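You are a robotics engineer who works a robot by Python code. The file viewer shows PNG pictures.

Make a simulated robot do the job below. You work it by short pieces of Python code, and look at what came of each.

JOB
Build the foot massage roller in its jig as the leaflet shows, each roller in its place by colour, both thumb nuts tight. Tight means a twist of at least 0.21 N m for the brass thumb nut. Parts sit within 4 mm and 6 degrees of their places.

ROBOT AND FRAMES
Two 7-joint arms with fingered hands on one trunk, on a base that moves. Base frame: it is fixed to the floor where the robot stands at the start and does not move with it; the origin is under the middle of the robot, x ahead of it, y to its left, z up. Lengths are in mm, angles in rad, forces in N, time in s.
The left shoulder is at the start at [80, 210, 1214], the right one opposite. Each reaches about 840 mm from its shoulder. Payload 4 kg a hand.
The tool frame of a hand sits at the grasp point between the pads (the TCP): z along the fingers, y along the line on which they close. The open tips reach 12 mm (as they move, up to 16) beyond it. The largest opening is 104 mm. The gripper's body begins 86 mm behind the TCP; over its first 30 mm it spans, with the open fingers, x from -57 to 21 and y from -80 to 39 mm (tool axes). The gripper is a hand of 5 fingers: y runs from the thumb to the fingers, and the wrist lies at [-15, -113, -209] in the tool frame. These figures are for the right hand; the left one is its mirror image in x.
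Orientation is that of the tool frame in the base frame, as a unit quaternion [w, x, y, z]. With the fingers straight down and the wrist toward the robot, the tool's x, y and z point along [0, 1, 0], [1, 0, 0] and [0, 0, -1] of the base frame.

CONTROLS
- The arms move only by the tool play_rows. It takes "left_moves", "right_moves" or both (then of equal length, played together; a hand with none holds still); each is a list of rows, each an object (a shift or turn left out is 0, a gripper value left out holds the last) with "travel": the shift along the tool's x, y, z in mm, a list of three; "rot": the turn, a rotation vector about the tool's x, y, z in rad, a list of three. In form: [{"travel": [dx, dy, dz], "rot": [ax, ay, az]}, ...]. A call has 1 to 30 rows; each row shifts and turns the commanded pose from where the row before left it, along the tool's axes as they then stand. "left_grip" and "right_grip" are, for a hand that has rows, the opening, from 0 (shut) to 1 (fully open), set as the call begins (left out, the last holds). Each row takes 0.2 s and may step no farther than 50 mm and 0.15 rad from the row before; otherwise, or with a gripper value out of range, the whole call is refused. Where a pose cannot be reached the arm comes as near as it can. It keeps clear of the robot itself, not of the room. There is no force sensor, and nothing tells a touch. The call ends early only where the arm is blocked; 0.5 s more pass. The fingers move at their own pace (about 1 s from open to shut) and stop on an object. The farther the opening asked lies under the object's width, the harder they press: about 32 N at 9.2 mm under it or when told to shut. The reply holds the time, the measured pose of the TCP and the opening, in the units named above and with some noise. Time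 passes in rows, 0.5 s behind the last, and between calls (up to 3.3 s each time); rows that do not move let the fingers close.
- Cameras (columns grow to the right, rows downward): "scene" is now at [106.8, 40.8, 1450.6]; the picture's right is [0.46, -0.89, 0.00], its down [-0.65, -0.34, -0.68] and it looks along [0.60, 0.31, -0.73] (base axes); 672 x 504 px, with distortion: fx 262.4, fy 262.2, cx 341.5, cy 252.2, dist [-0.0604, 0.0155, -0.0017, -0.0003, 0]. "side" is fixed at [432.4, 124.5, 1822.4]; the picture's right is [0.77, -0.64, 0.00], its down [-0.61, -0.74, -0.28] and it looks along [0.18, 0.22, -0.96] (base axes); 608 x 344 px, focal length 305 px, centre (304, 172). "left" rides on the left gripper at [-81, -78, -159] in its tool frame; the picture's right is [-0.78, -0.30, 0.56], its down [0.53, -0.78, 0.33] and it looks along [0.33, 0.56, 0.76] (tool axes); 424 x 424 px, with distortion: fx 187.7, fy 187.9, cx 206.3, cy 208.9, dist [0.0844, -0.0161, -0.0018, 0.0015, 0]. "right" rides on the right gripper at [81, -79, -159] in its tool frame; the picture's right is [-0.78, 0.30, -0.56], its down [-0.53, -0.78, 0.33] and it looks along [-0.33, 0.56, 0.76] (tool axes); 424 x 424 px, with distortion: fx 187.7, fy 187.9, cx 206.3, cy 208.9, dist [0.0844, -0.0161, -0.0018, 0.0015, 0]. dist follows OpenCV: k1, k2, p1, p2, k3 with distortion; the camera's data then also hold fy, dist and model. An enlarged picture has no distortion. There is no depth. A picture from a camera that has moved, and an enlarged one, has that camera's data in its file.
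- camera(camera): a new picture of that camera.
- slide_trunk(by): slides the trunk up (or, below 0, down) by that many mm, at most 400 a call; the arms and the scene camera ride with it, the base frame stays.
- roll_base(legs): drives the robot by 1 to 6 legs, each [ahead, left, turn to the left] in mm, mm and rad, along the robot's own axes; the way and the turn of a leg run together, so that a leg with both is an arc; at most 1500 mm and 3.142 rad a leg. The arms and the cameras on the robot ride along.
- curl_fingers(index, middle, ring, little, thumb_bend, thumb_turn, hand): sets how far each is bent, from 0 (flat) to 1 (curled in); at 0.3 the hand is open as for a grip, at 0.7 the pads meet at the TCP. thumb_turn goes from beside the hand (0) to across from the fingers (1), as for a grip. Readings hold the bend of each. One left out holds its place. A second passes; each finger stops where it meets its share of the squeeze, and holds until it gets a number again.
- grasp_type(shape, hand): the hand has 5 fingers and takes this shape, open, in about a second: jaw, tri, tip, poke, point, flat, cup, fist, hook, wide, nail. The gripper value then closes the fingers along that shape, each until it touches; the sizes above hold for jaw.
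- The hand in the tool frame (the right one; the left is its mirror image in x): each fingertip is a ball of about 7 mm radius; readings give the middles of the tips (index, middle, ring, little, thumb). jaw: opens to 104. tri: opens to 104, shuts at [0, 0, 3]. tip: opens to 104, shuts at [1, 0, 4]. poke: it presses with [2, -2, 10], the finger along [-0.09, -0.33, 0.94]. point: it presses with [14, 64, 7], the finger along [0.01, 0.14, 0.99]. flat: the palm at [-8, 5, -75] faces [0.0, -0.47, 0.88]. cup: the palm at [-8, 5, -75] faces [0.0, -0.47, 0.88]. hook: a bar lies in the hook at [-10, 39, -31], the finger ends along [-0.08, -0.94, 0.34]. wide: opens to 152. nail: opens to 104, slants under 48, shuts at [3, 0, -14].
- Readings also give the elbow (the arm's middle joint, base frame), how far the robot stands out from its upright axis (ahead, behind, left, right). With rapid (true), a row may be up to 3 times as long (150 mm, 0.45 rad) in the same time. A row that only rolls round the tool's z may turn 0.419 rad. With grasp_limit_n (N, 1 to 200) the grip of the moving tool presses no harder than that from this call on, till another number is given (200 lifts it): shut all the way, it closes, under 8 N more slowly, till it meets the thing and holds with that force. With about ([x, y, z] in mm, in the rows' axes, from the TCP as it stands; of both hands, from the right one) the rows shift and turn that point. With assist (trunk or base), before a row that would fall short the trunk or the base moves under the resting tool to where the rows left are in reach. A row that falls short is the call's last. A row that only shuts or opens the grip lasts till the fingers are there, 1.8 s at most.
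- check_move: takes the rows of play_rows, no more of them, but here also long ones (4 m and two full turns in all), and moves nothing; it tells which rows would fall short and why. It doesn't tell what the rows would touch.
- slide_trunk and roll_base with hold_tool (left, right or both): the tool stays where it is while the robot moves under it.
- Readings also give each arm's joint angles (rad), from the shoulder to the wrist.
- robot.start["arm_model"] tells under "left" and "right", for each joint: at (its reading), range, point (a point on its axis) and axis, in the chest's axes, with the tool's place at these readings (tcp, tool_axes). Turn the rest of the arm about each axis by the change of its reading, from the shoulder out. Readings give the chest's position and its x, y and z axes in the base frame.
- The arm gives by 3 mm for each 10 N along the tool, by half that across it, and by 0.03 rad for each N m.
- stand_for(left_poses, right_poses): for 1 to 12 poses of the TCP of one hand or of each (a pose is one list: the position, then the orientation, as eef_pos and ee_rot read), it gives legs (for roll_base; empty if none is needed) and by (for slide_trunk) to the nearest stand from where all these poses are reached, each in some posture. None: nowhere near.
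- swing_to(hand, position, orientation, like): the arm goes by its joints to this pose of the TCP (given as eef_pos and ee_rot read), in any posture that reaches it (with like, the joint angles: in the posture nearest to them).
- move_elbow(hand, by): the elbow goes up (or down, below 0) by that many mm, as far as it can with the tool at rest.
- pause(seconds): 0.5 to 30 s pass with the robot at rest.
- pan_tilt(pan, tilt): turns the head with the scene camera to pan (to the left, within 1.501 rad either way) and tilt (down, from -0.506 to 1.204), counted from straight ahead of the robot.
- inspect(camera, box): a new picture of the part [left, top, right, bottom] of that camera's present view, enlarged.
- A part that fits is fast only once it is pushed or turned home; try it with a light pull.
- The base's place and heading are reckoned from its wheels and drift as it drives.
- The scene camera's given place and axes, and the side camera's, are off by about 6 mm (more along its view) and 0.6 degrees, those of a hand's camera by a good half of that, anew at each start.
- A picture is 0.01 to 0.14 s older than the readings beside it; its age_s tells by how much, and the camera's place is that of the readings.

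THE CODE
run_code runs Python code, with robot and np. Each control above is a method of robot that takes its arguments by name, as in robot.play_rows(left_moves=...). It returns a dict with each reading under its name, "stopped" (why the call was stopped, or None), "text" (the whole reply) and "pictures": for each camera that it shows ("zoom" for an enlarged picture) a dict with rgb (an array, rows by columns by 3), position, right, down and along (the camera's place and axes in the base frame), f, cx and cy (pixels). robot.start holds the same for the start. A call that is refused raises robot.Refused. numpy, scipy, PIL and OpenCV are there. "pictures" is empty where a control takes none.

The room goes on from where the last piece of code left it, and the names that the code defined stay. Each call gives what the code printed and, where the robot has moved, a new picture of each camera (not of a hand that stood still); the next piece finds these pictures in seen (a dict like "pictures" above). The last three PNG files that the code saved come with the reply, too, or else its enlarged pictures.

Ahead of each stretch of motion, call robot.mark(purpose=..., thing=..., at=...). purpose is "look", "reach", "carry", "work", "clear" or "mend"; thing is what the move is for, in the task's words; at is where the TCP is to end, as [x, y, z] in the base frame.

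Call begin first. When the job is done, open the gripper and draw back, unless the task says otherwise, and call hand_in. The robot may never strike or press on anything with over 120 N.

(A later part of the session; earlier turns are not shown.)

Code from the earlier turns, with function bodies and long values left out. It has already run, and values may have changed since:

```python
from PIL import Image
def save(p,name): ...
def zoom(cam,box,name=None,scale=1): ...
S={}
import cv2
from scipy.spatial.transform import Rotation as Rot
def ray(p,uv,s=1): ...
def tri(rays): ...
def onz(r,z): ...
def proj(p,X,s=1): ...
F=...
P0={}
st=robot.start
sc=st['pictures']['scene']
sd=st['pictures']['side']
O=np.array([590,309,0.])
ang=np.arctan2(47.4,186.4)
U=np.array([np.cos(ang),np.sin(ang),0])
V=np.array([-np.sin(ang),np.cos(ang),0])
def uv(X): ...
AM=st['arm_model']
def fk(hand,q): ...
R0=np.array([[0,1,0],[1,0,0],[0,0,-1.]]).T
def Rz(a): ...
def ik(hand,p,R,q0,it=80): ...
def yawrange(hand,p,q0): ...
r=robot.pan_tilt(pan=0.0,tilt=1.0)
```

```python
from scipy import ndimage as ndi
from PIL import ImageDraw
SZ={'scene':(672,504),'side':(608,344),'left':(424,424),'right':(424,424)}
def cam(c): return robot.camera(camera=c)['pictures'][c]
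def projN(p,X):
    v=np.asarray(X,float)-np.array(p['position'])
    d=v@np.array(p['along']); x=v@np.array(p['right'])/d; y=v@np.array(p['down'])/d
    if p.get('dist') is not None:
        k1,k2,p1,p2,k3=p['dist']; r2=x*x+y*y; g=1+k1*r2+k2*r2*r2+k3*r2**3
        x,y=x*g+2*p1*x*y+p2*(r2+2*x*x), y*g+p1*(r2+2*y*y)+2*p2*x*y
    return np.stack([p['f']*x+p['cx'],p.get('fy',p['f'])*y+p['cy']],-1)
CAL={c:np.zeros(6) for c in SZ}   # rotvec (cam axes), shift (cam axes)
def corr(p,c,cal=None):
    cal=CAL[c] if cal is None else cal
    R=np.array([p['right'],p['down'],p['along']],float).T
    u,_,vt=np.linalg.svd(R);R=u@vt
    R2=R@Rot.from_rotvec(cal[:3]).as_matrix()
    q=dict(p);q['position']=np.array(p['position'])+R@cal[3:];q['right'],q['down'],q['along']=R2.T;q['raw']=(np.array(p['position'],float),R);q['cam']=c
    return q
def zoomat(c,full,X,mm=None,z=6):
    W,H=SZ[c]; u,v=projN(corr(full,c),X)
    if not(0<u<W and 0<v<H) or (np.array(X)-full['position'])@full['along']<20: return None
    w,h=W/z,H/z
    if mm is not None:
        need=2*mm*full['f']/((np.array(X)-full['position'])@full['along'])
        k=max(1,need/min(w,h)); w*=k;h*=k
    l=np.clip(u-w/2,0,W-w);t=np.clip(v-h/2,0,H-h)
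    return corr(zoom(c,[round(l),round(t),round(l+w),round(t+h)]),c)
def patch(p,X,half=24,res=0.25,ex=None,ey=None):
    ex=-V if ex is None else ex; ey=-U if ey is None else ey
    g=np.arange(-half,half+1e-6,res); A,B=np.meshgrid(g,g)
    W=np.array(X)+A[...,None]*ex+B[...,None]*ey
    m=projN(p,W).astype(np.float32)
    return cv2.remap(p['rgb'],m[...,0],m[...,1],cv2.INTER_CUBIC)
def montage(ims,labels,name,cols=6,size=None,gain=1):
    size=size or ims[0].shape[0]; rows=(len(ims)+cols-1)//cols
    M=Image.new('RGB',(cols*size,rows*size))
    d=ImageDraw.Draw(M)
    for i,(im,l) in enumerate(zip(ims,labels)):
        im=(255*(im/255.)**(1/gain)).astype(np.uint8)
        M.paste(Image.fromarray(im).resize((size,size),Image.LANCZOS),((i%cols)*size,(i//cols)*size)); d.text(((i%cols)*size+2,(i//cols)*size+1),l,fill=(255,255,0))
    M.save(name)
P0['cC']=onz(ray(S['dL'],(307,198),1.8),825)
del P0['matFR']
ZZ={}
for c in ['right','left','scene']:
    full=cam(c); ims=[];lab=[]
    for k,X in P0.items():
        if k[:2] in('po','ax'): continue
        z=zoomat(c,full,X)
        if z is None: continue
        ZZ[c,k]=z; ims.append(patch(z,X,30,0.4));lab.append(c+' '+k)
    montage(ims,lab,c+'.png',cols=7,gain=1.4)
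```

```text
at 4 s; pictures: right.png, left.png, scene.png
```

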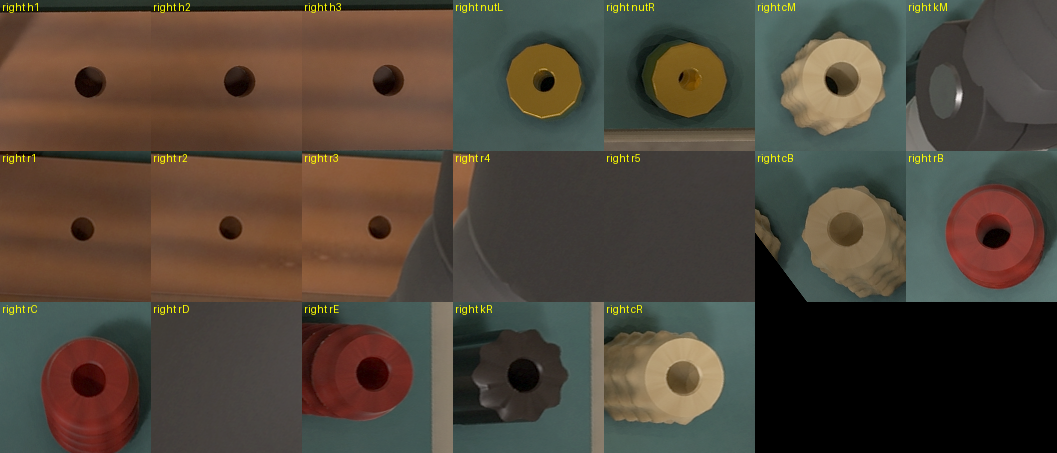

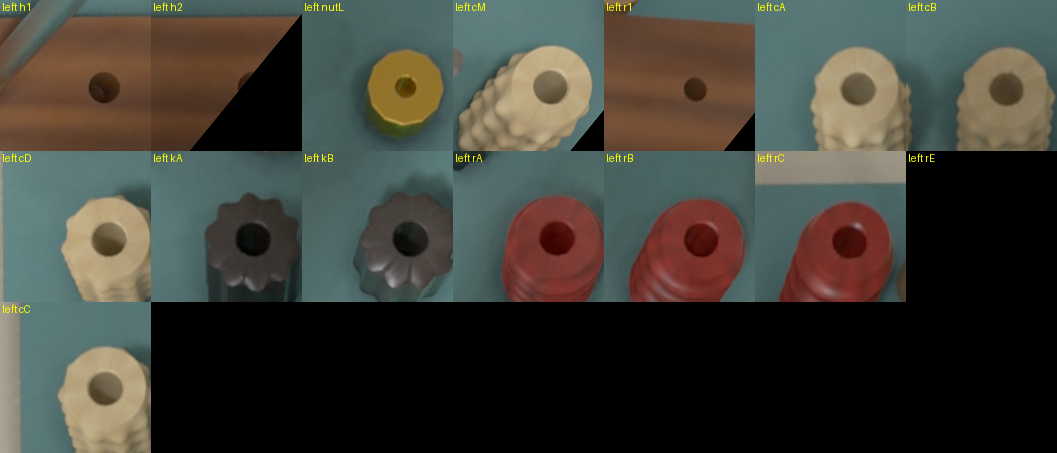

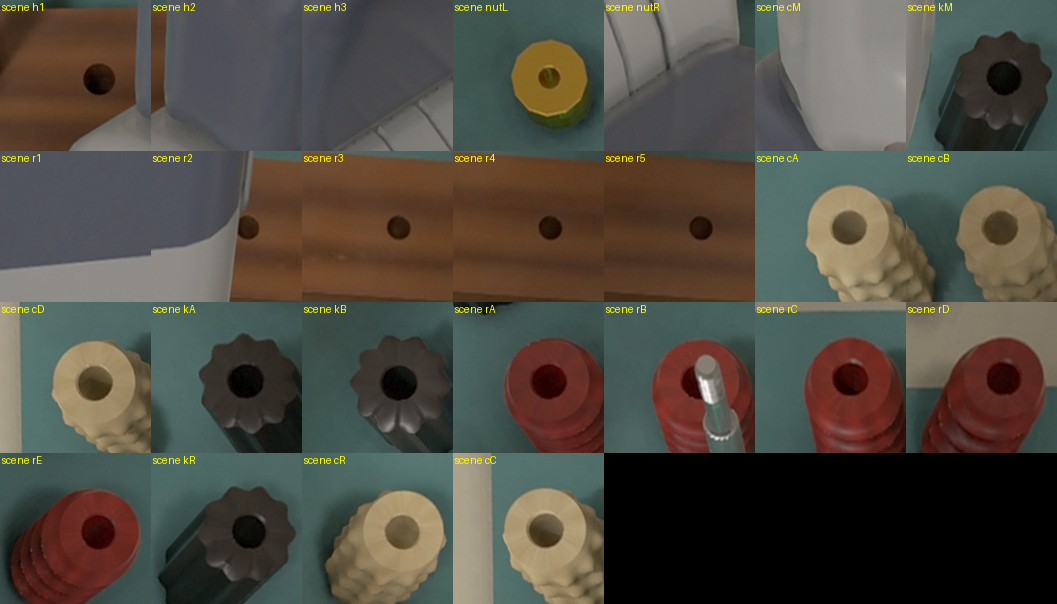

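```python
from scipy.optimize import least_squares
def findcirc(p,X,r,search=14,sign=1,res=0.2,arc=None,rtol=0.8):
    half=search+r+4
    im=patch(p,X,half,res).astype(np.float32)
    g=ndi.gaussian_filter(np.log(im.sum(2)/3+8),1.3)*sign
    gy,gx=np.gradient(g); mag=np.hypot(gx,gy); n=g.shape[0]; c0=(n-1)/2
    w=1/(mag+0.012); nx,ny=gx*w,gy*w
    th=np.linspace(0,2*np.pi,72,endpoint=False) if arc is None else np.linspace(arc[0],arc[1],60)
    best=(-9,)
    for rr in (r-rtol/2,r,r+rtol/2):
        k=int(rr/res)+3; kx=np.zeros((2*k+1,2*k+1),np.float32);ky=kx.copy()
        for t in th:
            i,j=int(round(k+rr/res*np.sin(t))),int(round(k+rr/res*np.cos(t))); kx[i,j]+=np.cos(t);ky[i,j]+=np.sin(t)
        sc_=(cv2.filter2D(nx,-1,kx)+cv2.filter2D(ny,-1,ky))/len(th)
        yy,xx=np.mgrid[:n,:n]; sc_[np.hypot(xx-c0,yy-c0)*res>search]=-9
        i,j=np.unravel_index(sc_.argmax(),sc_.shape)
        if sc_[i,j]>best[0]: best=(sc_[i,j],j,i,rr/res)
    s,cx,cy,rr=best
    gl=ndi.gaussian_filter(im.sum(2)/3,1.0)*sign
    for win in (4,3):
        rs=rr+np.arange(-win,win+.01,0.25); pts=[]
        for t in th:
            pr=ndi.map_coordinates(gl,[cy+rs*np.sin(t),cx+rs*np.cos(t)],order=3 if 0 else 1)
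            d=ndi.gaussian_filter1d(np.gradient(pr),2); k=d.argmax()
            if 0<k<len(rs)-1 and d[k]>0.08: pts.append((cx+rs[k]*np.cos(t),cy+rs[k]*np.sin(t)))
        if len(pts)<12: return None
        pts=np.array(pts)
        f=least_squares(lambda a:np.r_[np.hypot(pts[:,0]-a[0],pts[:,1]-a[1])-a[2],0.3*(a[2]-r/res)],[cx,cy,rr],loss='cauchy',f_scale=0.6)
        cx,cy,rr=f.x
    inl=np.mean(np.abs(f.fun[:-1])<1.0)*len(pts)/len(th)
    W=np.array(X)+(cx-c0)*res*(-V)+(cy-c0)*res*(-U)
    vis=im.astype(np.uint8).copy(); 
    for t in th[::3]: cv2.circle(vis,(int(round(cx+rr*np.cos(t))),int(round(cy+rr*np.sin(t)))),1,(0,255,0),-1)
    return dict(W=W,r=rr*res,score=float(s),inl=float(inl),vis=vis)
OBS=[]
def addobs(p,key,W,epoch=1,sig=0.3,tag=None):
    d=np.array(W)-p['position']; x=np.array([d@p['right'],d@p['down']])/(d@p['along'])
    OBS.append(dict(cam=p['cam'],pos=p['raw'][0],R=p['raw'][1],key=key,x=x,epoch=epoch,sig=sig,tag=tag))
def rad(k): return 6.3 if k[0]=='h' else 4.6 if (k[0]=='r' and k[1].isdigit()) else 4.2 if k[:3]=='nut' else 6.8
skip={('right','kM'),('right','r4'),('right','r5'),('right','rD'),('left','h2'),('left','rE'),('scene','h2'),('scene','h3'),('scene','nutR'),('scene','cM'),('scene','r1'),('scene','r2'),('scene','rB')}
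for (c,k),z in ZZ.items():
    if (c,k) in skip: continue
    f=findcirc(z,P0[k],rad(k),16)
    if f is None: print(c,k,None);continue
    print(c,k,f['W']-P0[k],round(f['r'],2),round(f['score'],2),round(f['inl'],2))
    if f['inl']>0.55: addobs(z,k,f['W'],tag='t1')
for k,v in F.items():
    if k not in P0 or k[:2] in('po','ax'): continue
    for n,a,b in v:
        c='scene' if n[0]=='s' else 'side'; p=corr(S[n],c)
        X=onz(ray(S[n],(a,b),1.6 if c=='scene' else 1.8),P0[k][2])
        f=findcirc(p,X,rad(k),2.5)
        if f and f['inl']>0.55: addobs(p,k,f['W'],epoch=0,sig=0.4,tag='t0')
        else: print('no',k,c)
print(len(OBS))
```

```text
right h1 [-1.18 -6.5   0.  ] 6.27 0.94 0.92
right h2 [-1.09 -5.71  0.  ] 6.27 0.95 0.96
right h3 [-0.83 -4.72  0.  ] 6.26 0.95 1.0
right nutL [-0.62 -6.5   0.  ] 4.36 0.95 1.0
right nutR [-0.72 -4.39  0.  ] 4.38 0.66 0.83
right cM [-0.2 -4.7  0. ] 6.75 0.94 0.87
right r1 [-0.32 -3.    0.  ] 4.68 0.95 1.0
right r2 [-0.16 -1.77  0.  ] 4.64 0.95 0.97
right r3 [-0.21 -0.93  0.  ] 4.64 0.95 1.0
right cB [ 0.48 -6.41  0.  ] 6.77 0.9 0.99
right rB [-0.78 -4.96  0.  ] 7.06 0.9 0.75
right rC [ 0.19 -5.47  0.  ] 6.87 0.93 0.85
right rE [1.11 2.34 0.  ] 6.58 0.94 0.9
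right kR [0.38 2.16 0.  ] 6.53 0.94 0.81
right cR [ 0.26 -1.34  0.  ] 6.64 0.92 0.88
left h1 [ -1.84 -12.38   0.  ] 6.26 0.92 1.0
left nutL [ -1.86 -12.08   0.  ] 4.2 0.91 1.0
left cM [-2.43 -9.66  0.  ] 6.74 0.91 0.97
left r1 [-3.87 -7.57  0.  ] 4.62 0.91 0.85
left cA [ -2.64 -12.11   0.  ] 6.67 0.89 0.82
left cB [ -2.95 -11.14   0.  ] 6.66 0.89 0.9
left cD [ -1.75 -14.33   0.  ] 6.82 0.91 0.9
left kA [ -2.57 -11.64   0.  ] 6.78 0.93 0.78
left kB [ -1.77 -13.97   0.  ] 6.94 0.92 0.68
left rA [ -1.91 -12.27   0.  ] 6.85 0.91 0.81
left rB [-3.22 -9.79  0.  ] 6.73 0.92 0.97
left rC [-4.31 -9.02  0.  ] 6.55 0.89 0.65
left cC [ -1.45 -12.8    0.  ] 6.78 0.9 0.89
scene h1 [ 0.86 -9.57  0.  ] 6.34 0.94 1.0
scene nutL [ 1.06 -8.32  0.  ] 4.32 0.93 1.0
scene kM [ 1.11 -8.98  0.  ] 6.87 0.93 0.72
scene r3 [ 1.53 -8.4   0.  ] 4.71 0.93 0.97
scene r4 [ 1.59 -8.65  0.  ] 4.72 0.93 0.94
scene r5 [ 1.44 -8.51  0.  ] 4.7 0.94 1.0
scene cA [ 1.39 -7.43  0.  ] 6.84 0.92 0.82
scene cB [ 1.26 -7.63  0.  ] 6.82 0.9 0.81
scene cD [-0.31 -8.23  0.  ] 6.89 0.93 0.79
scene kA [ 0.44 -8.12  0.  ] 6.91 0.93 0.75
scene kB [-0.07 -9.14  0.  ] 7.03 0.94 0.75
scene rA [ 0.37 -8.43  0.  ] 6.99 0.92 0.83
scene rC [ 1.24 -8.13  0.  ] 6.78 0.92 0.68
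scene rD [ 1.67 -8.54  0.  ] 6.68 0.91 0.79
scene rE [ 0.75 -9.15  0.  ] 6.8 0.92 0.83
scene kR [ 0.92 -9.02  0.  ] 6.71 0.93 0.78
scene cR [  1.   -10.08   0.  ] 6.83 0.9 0.82
scene cC [ 0.93 -7.07  0.  ] 6.86 0.92 0.89
no kM scene
93
at 4 s; pictures: none, as the robot has not moved
```

```python
from scipy.sparse import lil_matrix
P=dict(P0)
ROLL=['cA','cB','cC','cD','cM','cR','kA','kB','kM','kR','rA','rB','rC','rD','rE']
GROUPS=[ROLL,['h1','h2','h3'],['nutL','nutR']]
EXTRA=[]   # functions(pts)->residual list
def bundle(verbose=True):
    cams=list(SZ); keys=sorted({o['key'] for o in OBS}); shots=sorted({(o['cam'],o['tag']) for o in OBS})
    ci=np.array([cams.index(o['cam']) for o in OBS]);ki=np.array([keys.index(o['key']) for o in OBS]);si=np.array([shots.index((o['cam'],o['tag'])) for o in OBS])
    pos=np.array([o['pos'] for o in OBS]);R=np.array([o['R'] for o in OBS]);x=np.array([o['x'] for o in OBS]);sig=np.array([o['sig'] for o in OBS])
    ep=np.array([o['epoch']==0 and o['cam']!='side' for o in OBS])
    pri=np.array([[.006]*3+[4,4,7],[.008]*3+[8,8,8],[.004]*3+[2.5,2.5,4],[.004]*3+[2.5,2.5,4]])
    ns=len(shots)
    def un(a): return a[:24].reshape(4,6),a[24:27],a[27:27+6*ns].reshape(-1,6),a[27+6*ns:].reshape(-1,3)
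    def res(a,parts=False):
        C,od,N,X=un(a); c=C[ci]+N[si]
        Xo=X[ki].copy(); Xo[ep]=(Xo[ep]-O)@Rz(od[2]).T+O+[od[0],od[1],0]
        v=np.einsum('nji,nj->ni',R,Xo-pos)-c[:,3:]
        v=Rot.from_rotvec(c[:,:3]).inv().apply(v)
        e=(v[:,:2]/v[:,2:]-x)*v[:,2:]/np.sqrt(1+(x**2).sum(1))[:,None]
        if parts: return e
        e=e/sig[:,None]; e=np.sign(e)*np.sqrt(4*np.log1p(e*e/4))
        out=[e.ravel(),(C/pri).ravel(),od/[10,10,.02],(N/([.0007]*3+[.2]*3)).ravel()]
        for g in GROUPS:
            z=np.array([X[keys.index(k),2] for k in g if k in keys]); out.append((z-z.mean())/0.15)
        pts=dict(zip(keys,X))
        for f in EXTRA: out.append(np.atleast_1d(f(pts)))
        out.append(((X-X0)/50).ravel())
        return np.concatenate(out)
    X0=np.array([P[k] for k in keys])
    a0=np.r_[np.array([CAL[c] for c in cams]).ravel(),np.zeros(3),np.zeros(6*ns),X0.ravel()]
    xs=np.r_[pri.ravel(),[10,10,.02],np.tile([.0007]*3+[.2]*3,ns),np.ones(X0.size)*3]
    f=least_squares(res,a0,x_scale=xs,max_nfev=60)
    C,od,N,X=un(f.x); e=res(f.x,True)
    cov=np.linalg.inv(f.jac.T@f.jac); sdv=np.sqrt(np.diag(cov))
    for i,c in enumerate(cams):
        CAL[c]=C[i].copy()
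        if verbose: print(c,np.degrees(C[i,:3]),C[i,3:],'sd',np.degrees(sdv[6*i:6*i+3]),sdv[6*i+3:6*i+6],'rms',np.sqrt((e[ci==i]**2).mean()).round(2))
    for k,x_ in zip(keys,X): P[k]=x_.copy()
    bad=[(o['cam'],o['tag'],o['key'],np.round(np.linalg.norm(ee),2)) for o,ee in zip(OBS,e) if np.linalg.norm(ee)>3*o['sig']]
    if verbose: print('od',od,'bad',bad)
    return dict(zip(keys,un(sdv)[3]))
sdp=bundle()
for k in sdp: print(k,P[k],uv(P[k]),sdp[k])
```

```text
scene [-0.29  0.22  0.04] [-4.7  -0.34  4.8 ] sd [0.09 0.12 0.12] [2.15 1.9  2.41] rms 0.07
side [-0.27  0.04 -0.15] [ 4.86  4.2  -8.27] sd [0.19 0.18 0.14] [3.56 3.71 4.23] rms 0.07
left [-0.14 -0.18  0.07] [-0.06 -0.72  0.39] sd [0.14 0.13 0.13] [1.86 1.85 2.34] rms 0.05
right [-0.19  0.07 -0.23] [-0.22  1.09 -0.86] sd [0.14 0.14 0.12] [1.83 1.82 2.47] rms 0.05
od [-2.04  2.67  0.01] bad []
cA [653.2  649.33 828.13] [145.12 314.26 828.13] [2.89 2.63 4.24]
cB [667.02 592.51 828.12] [144.51 255.79 828.12] [2.93 2.35 4.24]
cC [552.47 651.6  828.13] [ 48.06 341.28 828.13] [2.39 2.61 4.24]
cD [471.6  622.03 828.12] [-37.61 332.55 828.12] [2.07 2.41 4.24]
cM [654.92 303.71 828.13] [ 61.61 -21.13 828.13] [2.82 1.91 4.24]
cR [643.92  66.18 828.12] [  -7.58 -248.61  828.12] [2.85 2.93 4.24]
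h1 [574.57 347.29 808.81] [ -5.52  40.92 808.81] [2.42 1.79 4.35]
h2 [586.73 300.93 808.81] [ -5.16  -7.02 808.81] [2.48 1.88 4.36]
h3 [598.93 254.57 808.81] [ -4.76 -54.95 808.81] [2.55 2.02 4.36]
kA [590.8  583.71 828.12] [ 68.48 266.04 828.12] [2.53 2.26 4.24]
kB [466.85 499.93 828.1 ] [-72.3  215.39 828.1 ] [2.   1.89 4.24]
kM [701.21 163.27 828.11] [  71.86 -168.64  828.11] [3.14 2.46 4.24]
kR [705.1   -4.47 828.12] [  34.29 -332.17  828.12] [3.24 3.38 4.24]
nutL [615.74 499.98 807.78] [ 72.02 178.74 807.78] [2.64 1.96 4.38]
nutR [542.25 166.84 807.78] [ -81.31 -126.01  807.78] [2.33 2.37 4.38]
r1 [779.56 250.6  818.05] [ 169.32 -103.32  818.05] [3.6  2.16 4.35]
r2 [789.45 203.8  816.15] [ 167.38 -151.11  816.15] [3.66 2.34 4.34]
r3 [799.5  157.01 814.12] [ 165.58 -198.94  814.12] [3.73 2.56 4.34]
r4 [809.72 110.16 811.99] [ 163.94 -246.85  811.99] [3.87 2.8  4.42]
r5 [819.76  63.35 809.93] [ 162.14 -294.7   809.93] [3.96 3.06 4.43]
rA [537.93 528.77 828.11] [  3.7  225.83 828.11] [2.26 2.01 4.24]
rB [625.69 432.74 828.12] [ 65.09 111.12 828.12] [2.66 1.81 4.24]
rC [759.78 468.18 828.13] [203.78 112.43 828.13] [3.45 1.98 4.24]
rD [891.08  88.96 828.13] [ 237.56 -287.46  828.13] [4.39 2.98 4.24]
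rE [636.81 -26.14 828.11] [ -37.23 -336.33  828.11] [2.88 3.48 4.24]
at 4 s; pictures: none, as the robot has not moved
```

```python
Z=np.array([0,0,1.])
def reframe():
    global O,U,V,ang
    O=P['h2'].copy();O[2]=0
    v=P['h1']-P['h3'];v[2]=0;V=v/np.linalg.norm(v);U=np.cross(V,Z);ang=np.arctan2(U[1],U[0])
reframe(); print(O,ang)
def W_(u,v,z): return O+u*U+v*V+z*Z
def vpatch(p,X,hw,z0,z1,res=0.25,grid=True):
    d=np.array(X)-p['position'];d[2]=0;d/=np.linalg.norm(d);ex=np.cross(d,Z)
    a=np.arange(-hw,hw+1e-6,res);b=np.arange(z1,z0-1e-6,-res);A,B=np.meshgrid(a,b)
    Wd=np.array([X[0],X[1],0])+A[...,None]*ex+B[...,None]*Z
    m=projN(p,Wd).astype(np.float32)
    im=cv2.remap(p['rgb'],m[...,0],m[...,1],cv2.INTER_CUBIC)
    im=(255*(im/255.)**(1/1.3)).astype(np.uint8)
    if grid:
        for z in range(int(np.ceil(z0/10)*10),int(z1)+1,10):
            y=int(round((z1-z)/res)); cv2.line(im,(0,y),(10,y),(255,255,0),1); cv2.putText(im,str(z),(11,y+4),0,0.35,(255,255,0),1)
            cv2.line(im,(len(a)//2,y-2),(len(a)//2,y+2),(0,255,0),1)
    return im,ex
def hcat(ims,name):
    H=max(i.shape[0] for i in ims)
    Image.fromarray(np.hstack([np.pad(i,((0,H-i.shape[0]),(0,3),(0,0))) for i in ims])).save(name)
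FULL={c:cam(c) for c in SZ}
ims=[]
for c,X in [('left',W_(0,96,880)),('scene',W_(0,96,880)),('right',W_(0,96,880)),('left',W_(224,76,865)),('scene',W_(224,76,865)),('right',W_(224,76,865)),('right',W_(224,6,865))]:
    z=zoomat(c,FULL[c],X,mm=85); ims.append(vpatch(z,X,22,785,965)[0])
hcat(ims,'a.png')
```

```text
[586.73 300.93   0.  ] 0.2569710930380355
at 4 s; pictures: a.png
```

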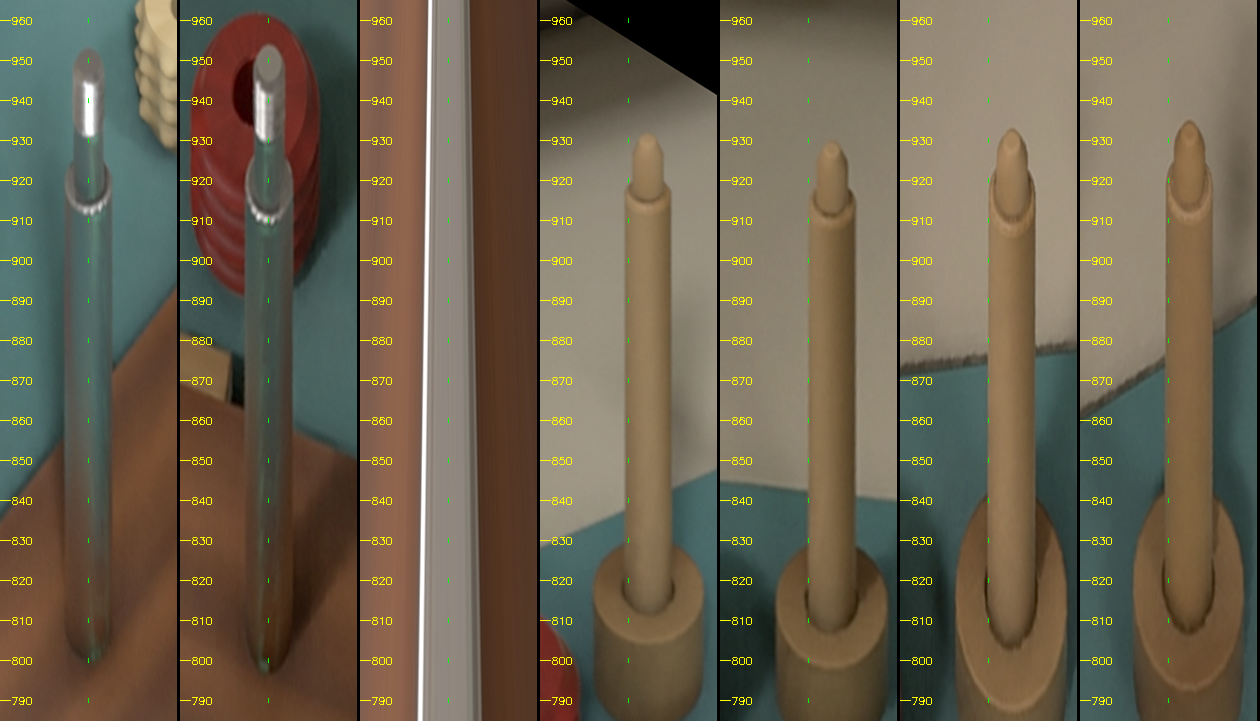

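```python
def cyl(p,X,z0,z1,r,hw=16,res=0.2,axis=None):
    """lateral offset of an upright rod against height: returns list of (point on the sight plane), ex, radius"""
    d=np.array(X)-p['position'];d[2]=0;d/=np.linalg.norm(d);ex=np.cross(d,Z)
    a=np.arange(-hw,hw+1e-6,res);b=np.arange(z0,z1,0.5);A,B=np.meshgrid(a,b)
    Wd=np.array([X[0],X[1],0])+A[...,None]*ex+B[...,None]*Z
    m=projN(p,Wd).astype(np.float32)
    im=cv2.remap(p['rgb'],m[...,0],m[...,1],cv2.INTER_CUBIC).astype(np.float32)
    im=ndi.gaussian_filter(im,(3,1,0))
    g=np.linalg.norm(np.gradient(im,axis=1),axis=2); gs=np.sqrt(g)
    n=len(a);best=(-1,);zc=(z0+z1)/2;rows=np.arange(len(b))
    for sl in np.arange(-0.08,0.081,0.005):
        sh=np.array([np.roll(gs[i],-int(round(sl*(b[i]-zc)/res))) for i in rows]).mean(0)
        for w in range(int((2*r-0.6)/res),int((2*r+0.8)/res)+1):
            s=np.minimum(sh[:-w],sh[w:])+0.3*(sh[:-w]+sh[w:]); j=s.argmax()
            if s[j]>best[0]: best=(s[j],sl,j,w)
    _,sl,j,w=best; E=[]
    for jj in (j,j+w):
        e=[]
        for i in rows:
            c=jj+int(round(sl*(b[i]-zc)/res)); lo=max(c-3,1);hi=min(c+4,n-1)
            if hi-lo<3: e.append(np.nan);continue
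            k=lo+g[i,lo:hi].argmax(); y0,y1,y2=g[i,k-1:k+2]; den=y0-2*y1+y2
            e.append(a[k]+res*(np.clip(0.5*(y0-y2)/den,-1,1) if den<0 else 0))
        E.append(np.array(e))
    mid=(E[0]+E[1])/2;ok=np.isfinite(mid)
    f=least_squares(lambda c:c[0]+c[1]*(b[ok]-zc)-mid[ok],[np.nanmedian(mid),sl],loss='cauchy',f_scale=0.1)
    pt=lambda z:np.array([X[0],X[1],z])+ex*(f.x[0]+f.x[1]*(z-zc))
    nrm=np.cross(pt(z0)-p['position'],pt(z1)-p['position']);nrm/=np.linalg.norm(nrm)
    return dict(n=nrm,o=np.array(p['position']),off=f.x[0],sl=f.x[1],r=np.nanmedian(E[1]-E[0])/2,rms=np.sqrt(np.median(f.fun**2)),ex=ex,s=best[0])
def planes_xy(ms,z):
    A=np.array([m['n'][:2] for m in ms]);b=np.array([m['n']@m['o']-m['n'][2]*z for m in ms])
    x=np.linalg.lstsq(A,b,rcond=None)[0]; return np.r_[x,z],A@x-b
for k,X,cs in [('ax1',W_(224,70,870),['left','scene','right']),('ax2',W_(224,0,870),['left','right']),('ax3',W_(224,-70,870),['left','right','side']),('postL',W_(0,96,870),['left','scene'])]:
    ms=[]
    for c in cs:
        z=zoomat(c,FULL[c],X,mm=50)
        if z is None: continue
        m=cyl(z,X,835,905,5.8);ms.append(m); print(k,c,{a:np.round(m[a],3) for a in ('off','sl','r','rms')})
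    for z in (835,905):
        x,e=planes_xy(ms,z);print('   ',uv(x),e)
ims=[];lab=[]
for c in ['scene','left','right','side']:
    for nm,X in [('FL',W_(265,385,792)),('NL',W_(-100,385,792)),('FR',W_(265,-385,792)),('NR',W_(-100,-385,792))]:
        z=zoomat(c,FULL[c],X,mm=30)
        if z is not None: ims.append(patch(z,X,25,0.25));lab.append(c+nm)
montage(ims,lab,'a.png',gain=1.3)
```

```text
ax1 left {'off': np.float64(-0.441), 'sl': np.float64(-0.001), 'r': np.float64(5.902), 'rms': np.float64(0.005)}
ax1 scene {'off': np.float64(-0.228), 'sl': np.float64(0.001), 'r': np.float64(5.915), 'rms': np.float64(0.014)}
ax1 right {'off': np.float64(-0.166), 'sl': np.float64(0.002), 'r': np.float64(5.899), 'rms': np.float64(0.024)}
    [224.29  70.26 835.  ] [ 0.03  0.05 -0.07]
    [224.68  70.16 905.  ] [ 0.05  0.08 -0.12]
ax2 left {'off': np.float64(-0.518), 'sl': np.float64(-0.001), 'r': np.float64(5.931), 'rms': np.float64(0.005)}
ax2 right {'off': np.float64(-0.413), 'sl': np.float64(0.003), 'r': np.float64(5.961), 'rms': np.float64(0.007)}
    [224.23   0.45 835.  ] [-0. -0.]
    [225.21  -0.16 905.  ] [-0. -0.]
ax3 left {'off': np.float64(-0.696), 'sl': np.float64(-0.0), 'r': np.float64(5.939), 'rms': np.float64(0.005)}
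ax3 right {'off': np.float64(-0.658), 'sl': np.float64(0.003), 'r': np.float64(5.954), 'rms': np.float64(0.013)}
ax3 side {'off': np.float64(0.213), 'sl': np.float64(0.0), 'r': np.float64(5.899), 'rms': np.float64(0.04)}
    [225.18 -70.01 835.  ] [-0.06  0.06 -0.  ]
    [225.1  -70.05 905.  ] [ 0.05 -0.05  0.  ]
postL left {'off': np.float64(0.01), 'sl': np.float64(-0.0), 'r': np.float64(5.961), 'rms': np.float64(0.016)}
postL scene {'off': np.float64(0.023), 'sl': np.float64(0.001), 'r': np.float64(6.0), 'rms': np.float64(0.038)}
    [ -0.03  96.   835.  ] [ 0. -0.]
    [  0.05  95.95 905.  ] [ 0. -0.]
at 4 s; pictures: a.png
```

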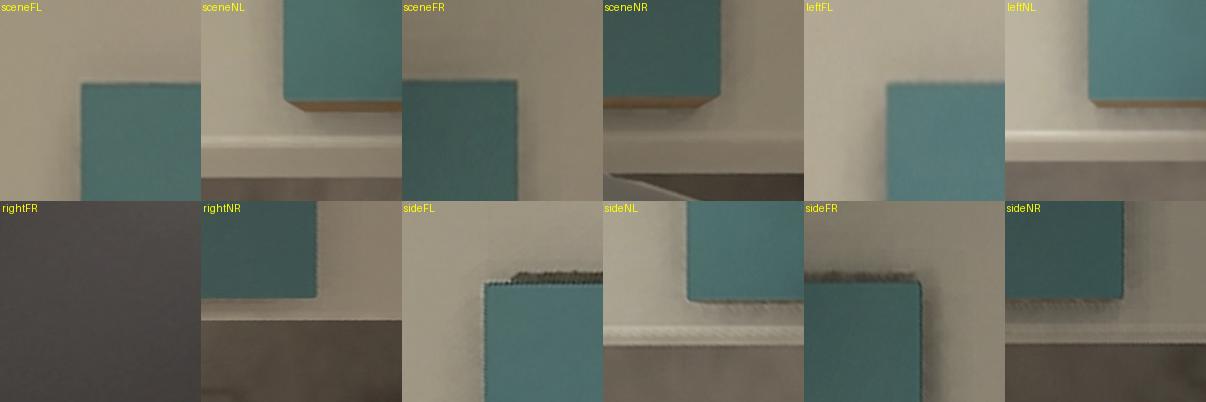

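```python
def q2R(q): return Rot.from_quat([q[1],q[2],q[3],q[0]]).as_matrix()
def R2q(R):
    q=Rot.from_matrix(R).as_quat(); return [q[3],q[0],q[1],q[2]]
def Rd(yaw=0,tilt=None):
    R=Rz(ang+yaw)@R0
    return R if tilt is None else R@Rot.from_rotvec(tilt).as_matrix()
LAST=r
def upd(x):
    global LAST
    LAST=x
    if x.get('stopped'): print('STOPPED',x['stopped'])
    return x
def pose(h): return np.array(LAST[h+'_eef_pos'],float),q2R(LAST[h+'_ee_rot'])
def show(h,tips=False):
    p,R=pose(h); rv=Rot.from_matrix(R@Rd().T); yaw=np.arctan2(rv.as_matrix()[1,0],rv.as_matrix()[0,0])
    print(f"t={LAST['t']} {h} uvz={uv(p)} yaw={yaw:.3f} tilt(u,v)={np.degrees([R[:,2]@U,R[:,2]@V])} w={LAST[h+'_grip_width']} elbow={uv(np.array(LAST[h+'_elbow'])).round()} q={np.array(LAST[h+'_joint angles'])} chestz={LAST['chest position'][2]}")
    if tips: print('   tips',LAST[h+'_fingertips'],'bend',LAST[h+'_bend'])
CMD={}
def path(p0,Ra,wps,R1=None,vmax=45,wmax=0.14,rnd=30,slow=1.0,rspan=(0,1),acc=18):
    pts=[np.array(p0,float)]+[np.array(w,float) for w in wps]; dense=[pts[0]]
    for i in range(1,len(pts)-1):
        a,b,c=pts[i-1],pts[i],pts[i+1]; la,lc=np.linalg.norm(b-a),np.linalg.norm(c-b)
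        if la<1e-6 or lc<1e-6: continue
        ra=min(rnd,la*(0.5 if i>1 else 0.9));rc=min(rnd,lc*(0.5 if i<len(pts)-2 else 0.9))
        s,e=b+(a-b)/la*ra,b+(c-b)/lc*rc
        for t in np.linspace(0,1,12): dense.append((1-t)**2*s+2*t*(1-t)*b+t*t*e)
    dense.append(pts[-1]); dense=np.array(dense)
    s=np.r_[0,np.cumsum(np.linalg.norm(np.diff(dense,axis=0),axis=1))]; L=s[-1]
    rv=np.zeros(3) if R1 is None else Rot.from_matrix(R1@Ra.T).as_rotvec(); A=np.linalg.norm(rv)
    n=1
    while True:
        k=np.arange(n); m=max(1,vmax/acc)
        w=np.minimum(np.minimum((k+1)/m,(n-k)/(m*slow)),1); w/=w.sum()
        if w.max()*L<=vmax and w.max()*A/(rspan[1]-rspan[0])<=wmax and w[0]*L<=acc*1.05 and w[-1]*L<=acc*1.05/slow: break
        n+=1
    f=np.cumsum(w); out=[]
    for x in f:
        p=np.array([np.interp(x*L,s,dense[:,i]) for i in range(3)]) if L>1e-9 else dense[0]
        g=np.clip((x-rspan[0])/(rspan[1]-rspan[0]),0,1)
        out.append((p,Rot.from_rotvec(rv*g).as_matrix()@Ra))
    return out
def torows(p,R,poses):
    rows=[]
    for p2,R2 in poses:
        rows.append({'travel':[float(x) for x in R.T@(p2-p)],'rot':[float(x) for x in Rot.from_matrix(R.T@R2).as_rotvec()]}); p,R=p2,R2
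    return rows
def play(moves,grip=None,**kw):
    """moves: {hand: list of poses}; starts from the tracked commanded pose"""
    n=max(len(v) for v in moves.values()); rows={}
    for h,v in moves.items():
        v=list(v)+[v[-1]]*(n-len(v)); rows[h]=torows(*CMD[h],v)
    for i in range(0,n,30):
        a={h+'_moves':rows[h][i:i+30] for h in moves}
        if grip and i==0: a.update({h+'_grip':float(g) for h,g in grip.items()})
        x=upd(robot.play_rows(**a,**kw))
        if x['stopped']:
            print(x['text'][:600])
            for h in moves: CMD[h]=pose(h)
            raise RuntimeError('stopped')
    for h,v in moves.items(): CMD[h]=v[-1]
    return x
def go(h,wps,R=None,grip=None,limit=None,**kw):
    ps=path(*CMD[h],wps,R,**kw)
    return play({h:ps},None if grip is None else {h:grip},**({} if limit is None else {'grasp_limit_n':limit}))
def chk(h,wps,R=None,**kw):
    ps=path(*CMD[h],wps,R,**kw); x=robot.check_move(**{h+'_moves':torows(*CMD[h],ps)[:30]}); print(len(ps),x['text'][:400])
def mark(p,t,at): robot.mark(purpose=p,thing=t,at=[float(round(x,1)) for x in at])
for h in ('left','right'): CMD[h]=pose(h); show(h)
AX={1:W_(224.6,70.2,0),2:W_(224.8,0.1,0),3:W_(225.1,-70,0)}
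chk('right',[W_(200,-60,1010),AX[3]+965*Z],Rd())
mark('reach','axle',AX[3]+905*Z)
upd(robot.grasp_type(shape='tri',hand='right')); show('right',True)
go('right',[W_(205,-62,1015),AX[3]+960*Z],Rd(),grip=0.36); show('right',True)
print(LAST['text'])
```

```text
t=3.9 left uvz=[-128.06  365.83 1112.3 ] yaw=-0.026 tilt(u,v)=[-0.18 -0.14] w=103.9 elbow=[-385.  487. 1082.] q=[-1.39 -1.16  2.51  2.29  1.59 -1.93  0.3 ] chestz=1213.9
t=3.9 right uvz=[  74.34   11.15 1120.7 ] yaw=-0.024 tilt(u,v)=[-0.18 -0.14] w=103.6 elbow=[-166.  -12. 1057.] q=[-0.81  1.09  0.28  1.65 -0.67 -2.01  0.09] chestz=1213.9
7 every row is in reach
right fingertips at the last pose, as now bent (base frame): [[876.0, 310.0, 963.0], [882.0, 294.0, 962.0], [886.0, 277.0, 966.0], [888.0, 262.0, 985.0], [765.0, 275.0, 963.0]]
t=4.8 right uvz=[  74.34   11.15 1120.8 ] yaw=-0.024 tilt(u,v)=[-0.18 -0.14] w=102.0 elbow=[-166.  -12. 1057.] q=[-0.81  1.09  0.28  1.65 -0.67 -2.01  0.09] chestz=1213.9
   tips [[8.6, 58.1, 3.2], [-9.2, 58.2, 3.7], [-24.9, -7.8, -52.3], [-36.7, -9.7, -57.2], [0.2, -59.1, 2.0]] bend [0.31, 0.3, 0.93, 0.93, 0.3, 0.97]
t=7.4 right uvz=[222.74 -70.97 960.2 ] yaw=-0.003 tilt(u,v)=[-0.16  0.02] w=38.8 elbow=[-150.  -72. 1018.] q=[-0.55  0.92  0.51  1.23 -0.44 -1.4  -0.01] chestz=1215.2
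   tips [[9.7, 25.5, 3.3], [-9.5, 26.6, 2.8], [-24.9, -7.4, -54.8], [-38.2, -8.4, -61.9], [0.5, -26.0, 4.2]] bend [0.56, 0.56, 0.95, 0.96, 0.55, 1.0]
t: 7.4
left_eef_pos: [369.9, 622.2, 1112.4]
left_ee_rot: [0.0, 0.621, 0.784, -0.002]
left_grip_width: 103.9
left_shape: jaw
left_bend: [0.3, 0.3, 0.3, 0.3, 0.3, 0.97]
left_fingertips: [[-5.6, 58.0, 2.8], [10.3, 58.9, 3.3], [28.0, 59.6, -0.2], [42.2, 56.9, -19.4], [-0.6, -58.5, 2.1]]
left_joint angles: [-1.391, -1.159, 2.512, 2.288, 1.59, -1.934, 0.298]
left_elbow: [89.1, 674.3, 1079.6]
right_eef_pos: [820.2, 288.9, 960.2]
right_ee_rot: [-0.001, 0.612, 0.791, -0.001]
right_grip_width: 38.8
right_shape: tri
right_bend: [0.56, 0.56, 0.95, 0.96, 0.55, 1.0]
right_fingertips: [[9.7, 25.5, 3.3], [-9.5, 26.6, 2.8], [-24.9, -7.4, -54.8], [-38.2, -8.4, -61.9], [0.5, -26.0, 4.2]]
right_joint angles: [-0.55, 0.918, 0.508, 1.234, -0.438, -1.396, -0.009]
right_elbow: [460.1, 192.7, 1018.1]
right joints allow a turn about the tool's z of: [1.571, -1.571]
trunk travel left (down, up): [-589.0, 251.0]
robot x, y, heading: [177.7, 207.6, 0.231]
stands out: [707.0, 270.0, 536.0, 297.0]
chest position: [179.8, 212.6, 1215.2]
chest axes: [[0.9736, 0.2281, -0.002], [-0.2282, 0.9736, -0.0014], [0.0016, 0.0018, 1.0]]
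head pan, tilt: [-0.002, 0.998]
at 7 s; pictures: scene, right, side
```

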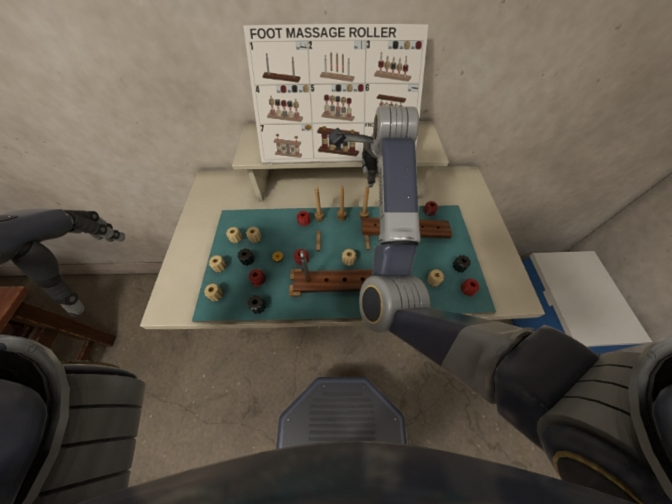

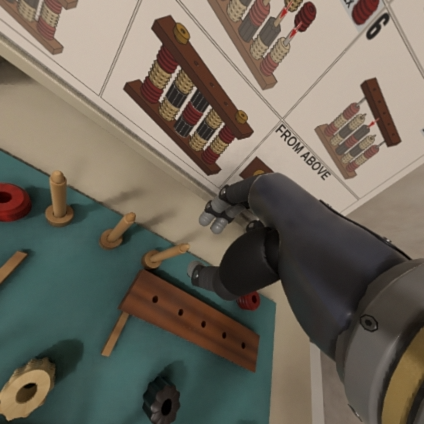

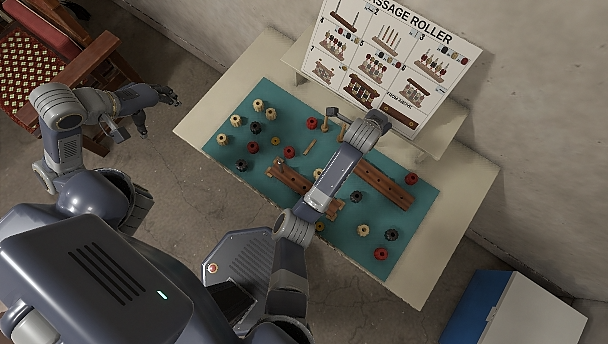

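```python
GONE=set()
def observe(cams,keys=None,search=4,maxd=900,quiet=False):
    tag='t%.1f'%LAST['t']; out=[]
    for c in cams:
        FULL[c]=cam(c)
        for k in (keys or [k for k in P if k[:2] not in('po','ax') and k not in GONE]):
            if any(o['cam']==c and o['tag']==tag and o['key']==k for o in OBS): continue
            X=P[k]; d=X-FULL[c]['position']
            if np.linalg.norm(d)>maxd or -d[2]/np.linalg.norm(d)<0.45: continue
            z=zoomat(c,FULL[c],X,mm=14)
            if z is None: continue
            f=findcirc(z,X,rad(k),search)
            if f and f['inl']>0.66 and f['score']>0.7 and abs(f['r']-rad(k))<0.45:
                addobs(z,k,f['W'],tag=tag,sig=0.15); out.append(f"{c[0]}:{k}{np.array([(f['W']-X)@U,(f['W']-X)@V]).round(1)}")
    if not quiet: print(' '.join(out))
for o in OBS: o['sig']=0.15
observe(['right','scene'],search=6)
sdp=bundle(); reframe()
for k in ['h1','h2','h3','cM','r1','nutR']: print(k,P[k],uv(P[k]),sdp[k])
def rod(X,cs,z0,z1,r=5.9,zs=None,pr=True):
    ms=[]
    for c in cs:
        FULL[c]=cam(c); z=zoomat(c,FULL[c],np.r_[X[:2],(z0+z1)/2],mm=(z1-z0)/2+12)
        if z is None: continue
        m=cyl(z,X,z0,z1,r);ms.append(m)
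        if pr: print('  ',c,{a:float(np.round(m[a],3)) for a in ('off','sl','r','rms')})
    out=[]
    if len(ms)>1:
      for z in (zs or (z0,z1)):
        x,e=planes_xy(ms,z);out.append(x)
        if pr: print('     ',uv(x),e)
    return out
for k in AX: print(k); o=rod(AX[k],['right','scene','left'],835,895); AX[k]=np.r_[np.mean(o,0)[:2],0]
z=zoom('right',[130,150,290,310],'a.png',2)
```

```text
r:cM[-1.8  0.6] r:kM[-1.5  0.5] r:r1[-1.3  0.4] r:r2[-1.3  0.4] r:r3[-1.3  0.4] r:r4[-1.5  0.3] r:r5[-1.6  0.2] r:rD[-1.3  0.3] s:h1[-0.1  0. ] s:h2[-0.   0.1] s:h3[-0.1  0.1] s:nutL[-0.1  0.1] s:cM[-0.  -0.1] s:r1[-0.2  0.1] s:r4[-0.1 -0. ] s:r5[-0.2 -0.1] s:cA[-0.2  0.2] s:cB[-0.1 -0. ] s:cD[-0.1  0. ] s:kA[-0.3  0. ] s:kB[-0.2 -0. ] s:rA[-0.1 -0. ] s:rC[-0.2 -0.1] s:rD[-0.2  0.1] s:rE[-0.2  0.1] s:kR[-0.1 -0.1] s:cR[-0.2 -0.1] s:cC[-0.  -0.1]
scene [-0.33  0.24  0.04] [-5.45 -0.76  5.64] sd [0.05 0.08 0.08] [1.75 1.53 2.07] rms 0.06
side [-0.35  0.01 -0.13] [ 4.21  3.14 -5.16] sd [0.11 0.09 0.1 ] [2.12 2.37 2.25] rms 0.07
left [-0.17 -0.17  0.1 ] [ 0.77 -1.71 -0.38] sd [0.1  0.08 0.09] [1.72 1.55 2.06] rms 0.04
right [-0.26  0.1  -0.28] [-0.59  1.59 -1.59] sd [0.09 0.07 0.09] [1.71 1.55 2.06] rms 0.05
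od [-3.13  1.56  0.01] bad []
h1 [572.98 347.12 811.99] [  0.    47.62 811.99] [1.59 1.64 2.24]
h2 [585.08 301.06 812.  ] [  0.   0. 812.] [1.6  1.65 2.24]
h3 [597.19 255.   811.99] [  0.   -47.62 811.99] [1.62 1.66 2.24]
cM [652.78 303.78 831.24] [ 66.17 -14.58 831.24] [1.64 1.66 2.22]
r1 [776.7  250.98 821.02] [172.59 -97.15 821.02] [1.75 1.72 2.26]
nutR [540.83 167.78 811.02] [ -76.68 -117.66  811.02] [1.63 1.69 2.25]
1
   right {'off': -1.688, 'sl': 0.0, 'r': 6.122, 'rms': 0.01}
   scene {'off': -0.435, 'sl': 0.001, 'r': 5.925, 'rms': 0.008}
   left {'off': 1.331, 'sl': -0.001, 'r': 5.902, 'rms': 0.01}
      [223.23  69.68 835.  ] [-0.09  0.15 -0.09]
      [223.3   69.68 895.  ] [-0.06  0.1  -0.06]
2
   right {'off': -0.037, 'sl': 0.001, 'r': 6.216, 'rms': 0.004}
   scene {'off': -0.591, 'sl': 0.001, 'r': 5.946, 'rms': 0.019}
   left {'off': 1.191, 'sl': -0.001, 'r': 5.932, 'rms': 0.005}
      [223.11   0.19 835.  ] [-0.13  0.11  0.02]
      [223.38   0.09 895.  ] [-0.14  0.12  0.03]
3
   right {'off': 1.647, 'sl': 0.001, 'r': 6.101, 'rms': 0.004}
   scene {'off': -0.739, 'sl': 0.0, 'r': 5.904, 'rms': 0.009}
   left {'off': 1.142, 'sl': -0.001, 'r': 5.94, 'rms': 0.003}
      [223.1  -69.21 835.  ] [-0.04 -0.01  0.05]
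      [223.06 -69.19 895.  ] [-0.09 -0.02  0.1 ]
at 7 s; pictures: a.png
```

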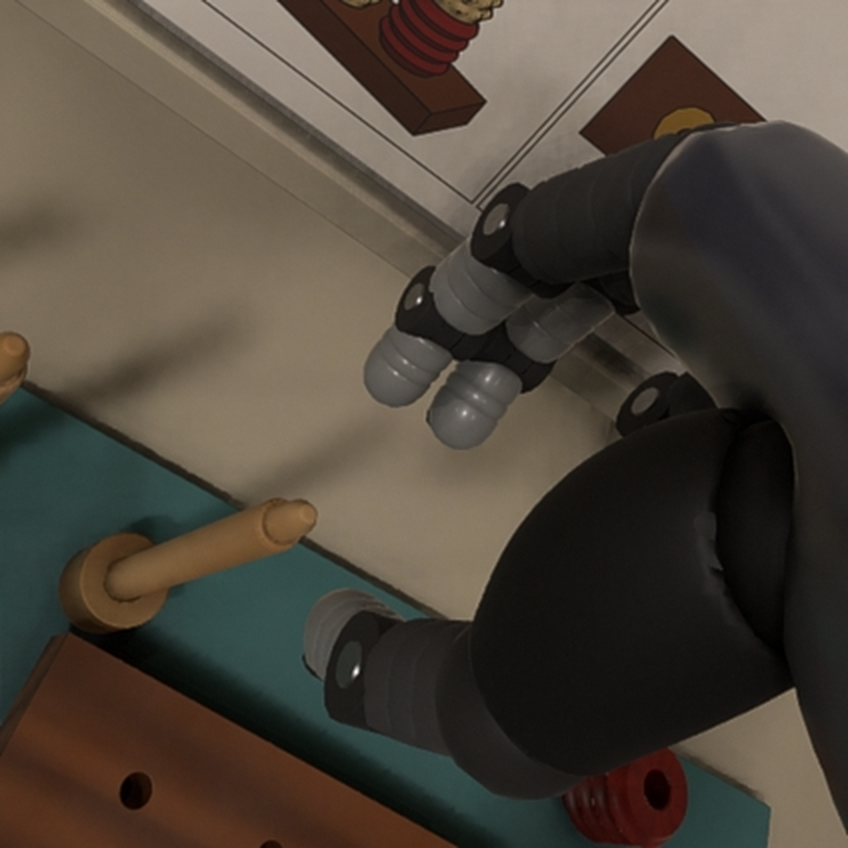

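```python
import inspect as _i
SHOT={}
def bundle(verbose=True):
    cams=list(SZ); keys=sorted({o['key'] for o in OBS if 'fix' not in o}); shots=sorted({(o['cam'],o['tag']) for o in OBS})
    ci=np.array([cams.index(o['cam']) for o in OBS]);ki=np.array([keys.index(o['key']) if 'fix' not in o else 0 for o in OBS]);si=np.array([shots.index((o['cam'],o['tag'])) for o in OBS])
    fx=np.array(['fix' in o for o in OBS]); FX=np.array([o['fix'] for o in OBS if 'fix' in o]).reshape(-1,3)
    pos=np.array([o['pos'] for o in OBS]);R=np.array([o['R'] for o in OBS]);x=np.array([o['x'] for o in OBS]);sig=np.array([o['sig'] for o in OBS])
    ep=np.array([o['epoch']==0 and o['cam']!='side' for o in OBS])
    pri=np.array([[.006]*3+[4,4,7],[.008]*3+[8,8,8],[.004]*3+[2.5,2.5,4],[.004]*3+[2.5,2.5,4]])
    ns=len(shots); npri=np.array([[.0015]*3+[.6]*3 if s[0] in('left','right') else [.0007]*3+[.3]*3 for s in shots])
    def un(a): return a[:24].reshape(4,6),a[24:27],a[27:27+6*ns].reshape(-1,6),a[27+6*ns:].reshape(-1,3)
    def res(a,parts=False):
        C,od,N,X=un(a); c=C[ci]+N[si]*(~fx)[:,None]
        Xo=X[ki].copy(); Xo[ep]=(Xo[ep]-O)@Rz(od[2]).T+O+[od[0],od[1],0]; Xo[fx]=FX
        v=np.einsum('nji,nj->ni',R,Xo-pos)-c[:,3:]
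        v=Rot.from_rotvec(c[:,:3]).inv().apply(v)
        e=(v[:,:2]/v[:,2:]-x)*v[:,2:]/np.sqrt(1+(x**2).sum(1))[:,None]
        if parts: return e
        e=e/sig[:,None]; e=np.sign(e)*np.sqrt(4*np.log1p(e*e/4))
        out=[e.ravel(),(C/pri).ravel(),od/[10,10,.02],(N/npri).ravel()]
        for g in GROUPS:
            z=np.array([X[keys.index(k),2] for k in g if k in keys]); out.append((z-z.mean())/0.1)
        pts=dict(zip(keys,X))
        for f in EXTRA: out.append(np.atleast_1d(f(pts)))
        out.append(((X-X0)/100).ravel())
        return np.concatenate(out)
    X0=np.array([P[k] for k in keys])
    a0=np.r_[np.array([CAL[c] for c in cams]).ravel(),np.zeros(3),np.array([SHOT.get(s,np.zeros(6)) for s in shots]).ravel(),X0.ravel()]
    xs=np.r_[pri.ravel(),[10,10,.02],npri.ravel(),np.ones(X0.size)*3]
    f=least_squares(res,a0,x_scale=xs,max_nfev=40)
    C,od,N,X=un(f.x); e=res(f.x,True)
    cov=np.linalg.inv(f.jac.T@f.jac); sdv=np.sqrt(np.diag(cov))
    for i,c in enumerate(cams):
        CAL[c]=C[i].copy()
        if verbose: print(c,np.degrees(C[i,:3]),C[i,3:],'sd',np.degrees(sdv[6*i:6*i+3]),sdv[6*i+3:6*i+6],'rms',np.sqrt((e[ci==i]**2).mean()).round(2))
    for s,n in zip(shots,N):
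        SHOT[s]=n.copy()
        if verbose>1: print('  ',s,np.degrees(n[:3]),n[3:])
    for k,x_ in zip(keys,X): P[k]=x_.copy()
    bad=[(o['cam'],o['tag'],o['key'],float(np.round(np.linalg.norm(ee),2))) for o,ee in zip(OBS,e) if np.linalg.norm(ee)>3*o['sig']]
    if verbose: print('cost',round(2*f.cost,1),'bad',bad)
    return dict(zip(keys,un(sdv)[3]))
def tipsW(h):
    p,R=pose(h); return p+np.array(LAST[h+'_fingertips'])@R.T
def fpatch(p,X,half=14,res=0.1):
    d=np.array(X)-p['position'];d/=np.linalg.norm(d);ex=np.cross(p['down'],d);ex/=np.linalg.norm(ex);ey=np.cross(d,ex)
    return patch(p,X,half,res,ex,ey),ex,ey
T=tipsW('right');ims=[]
for i in (0,1,4):
    z=zoomat('right',FULL['right'],T[i],mm=16); im,ex,ey=fpatch(z,T[i],16,0.08); im=(255*(im/255.)**(1/1.4)).astype(np.uint8)
    cv2.circle(im,(200,200),int(7/0.08),(0,255,0),1); cv2.circle(im,(200,200),2,(0,255,0),1); ims.append(im)
hcat(ims,'a.png')
EXTRA[:]=[lambda p:[(np.linalg.norm(p['h1']-p['h3'])-96)/0.05,(np.linalg.norm(p['r1']-p['r5'])-192)/0.05]]
sdp=bundle(2); reframe()
for k in ['h1','h2','h3','cM','r1','r5','nutR']: print(k,P[k],uv(P[k]),sdp[k])
```

```text
scene [-0.32  0.26  0.03] [-4.61 -0.65  4.71] sd [0.05 0.09 0.1 ] [1.79 1.58 2.17] rms 0.06
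side [-0.36  0.04 -0.15] [ 5.54  2.95 -9.07] sd [0.11 0.1  0.12] [2.18 2.4  2.17] rms 0.07
left [-0.15 -0.17  0.08] [ 0.43 -1.03  0.42] sd [0.12 0.11 0.12] [1.77 1.62 2.18] rms 0.04
right [-0.21  0.12 -0.26] [-0.02  0.67  0.51] sd [0.11 0.09 0.11] [1.74 1.61 2.12] rms 0.05
   ('left', 't1') [-0.02 -0.02  0.01] [ 0.02 -0.06  0.01]
   ('right', 't1') [-0.05 -0.03 -0.02] [-0.2   0.07 -0.7 ]
   ('right', 't7.4') [ 0.02  0.05 -0.01] [ 0.2  -0.03  0.71]
   ('scene', 't0') [-0.01 -0.    0.  ] [ 0.   -0.06 -0.06]
   ('scene', 't1') [0. 0. 0.] [-0.05  0.04 -0.02]
   ('scene', 't7.4') [ 0.  0. -0.] [0.02 0.01 0.09]
   ('side', 't0') [-0.  0. -0.] [ 0.01  0.   -0.01]
cost 49.2 bad []
h1 [574.94 346.78 808.01] [  0.    47.99 808.01] [1.64 1.69 2.13]
h2 [587.14 300.36 808.01] [  0.     0.   808.01] [1.64 1.69 2.13]
h3 [599.35 253.94 808.01] [  0.   -48.01 808.01] [1.65 1.7  2.13]
cM [655.34 303.11 827.42] [ 66.65 -14.69 827.42] [1.64 1.72 2.13]
r1 [780.24 249.92 817.13] [173.92 -97.89 817.13] [1.67 1.8  2.16]
r5 [820.37  62.33 809.28] [ 165.02 -289.52  809.28] [1.77 1.84 2.14]
nutR [542.56 166.07 807.01] [ -77.27 -118.54  807.01] [1.69 1.69 2.13]
at 7 s; pictures: a.png
```

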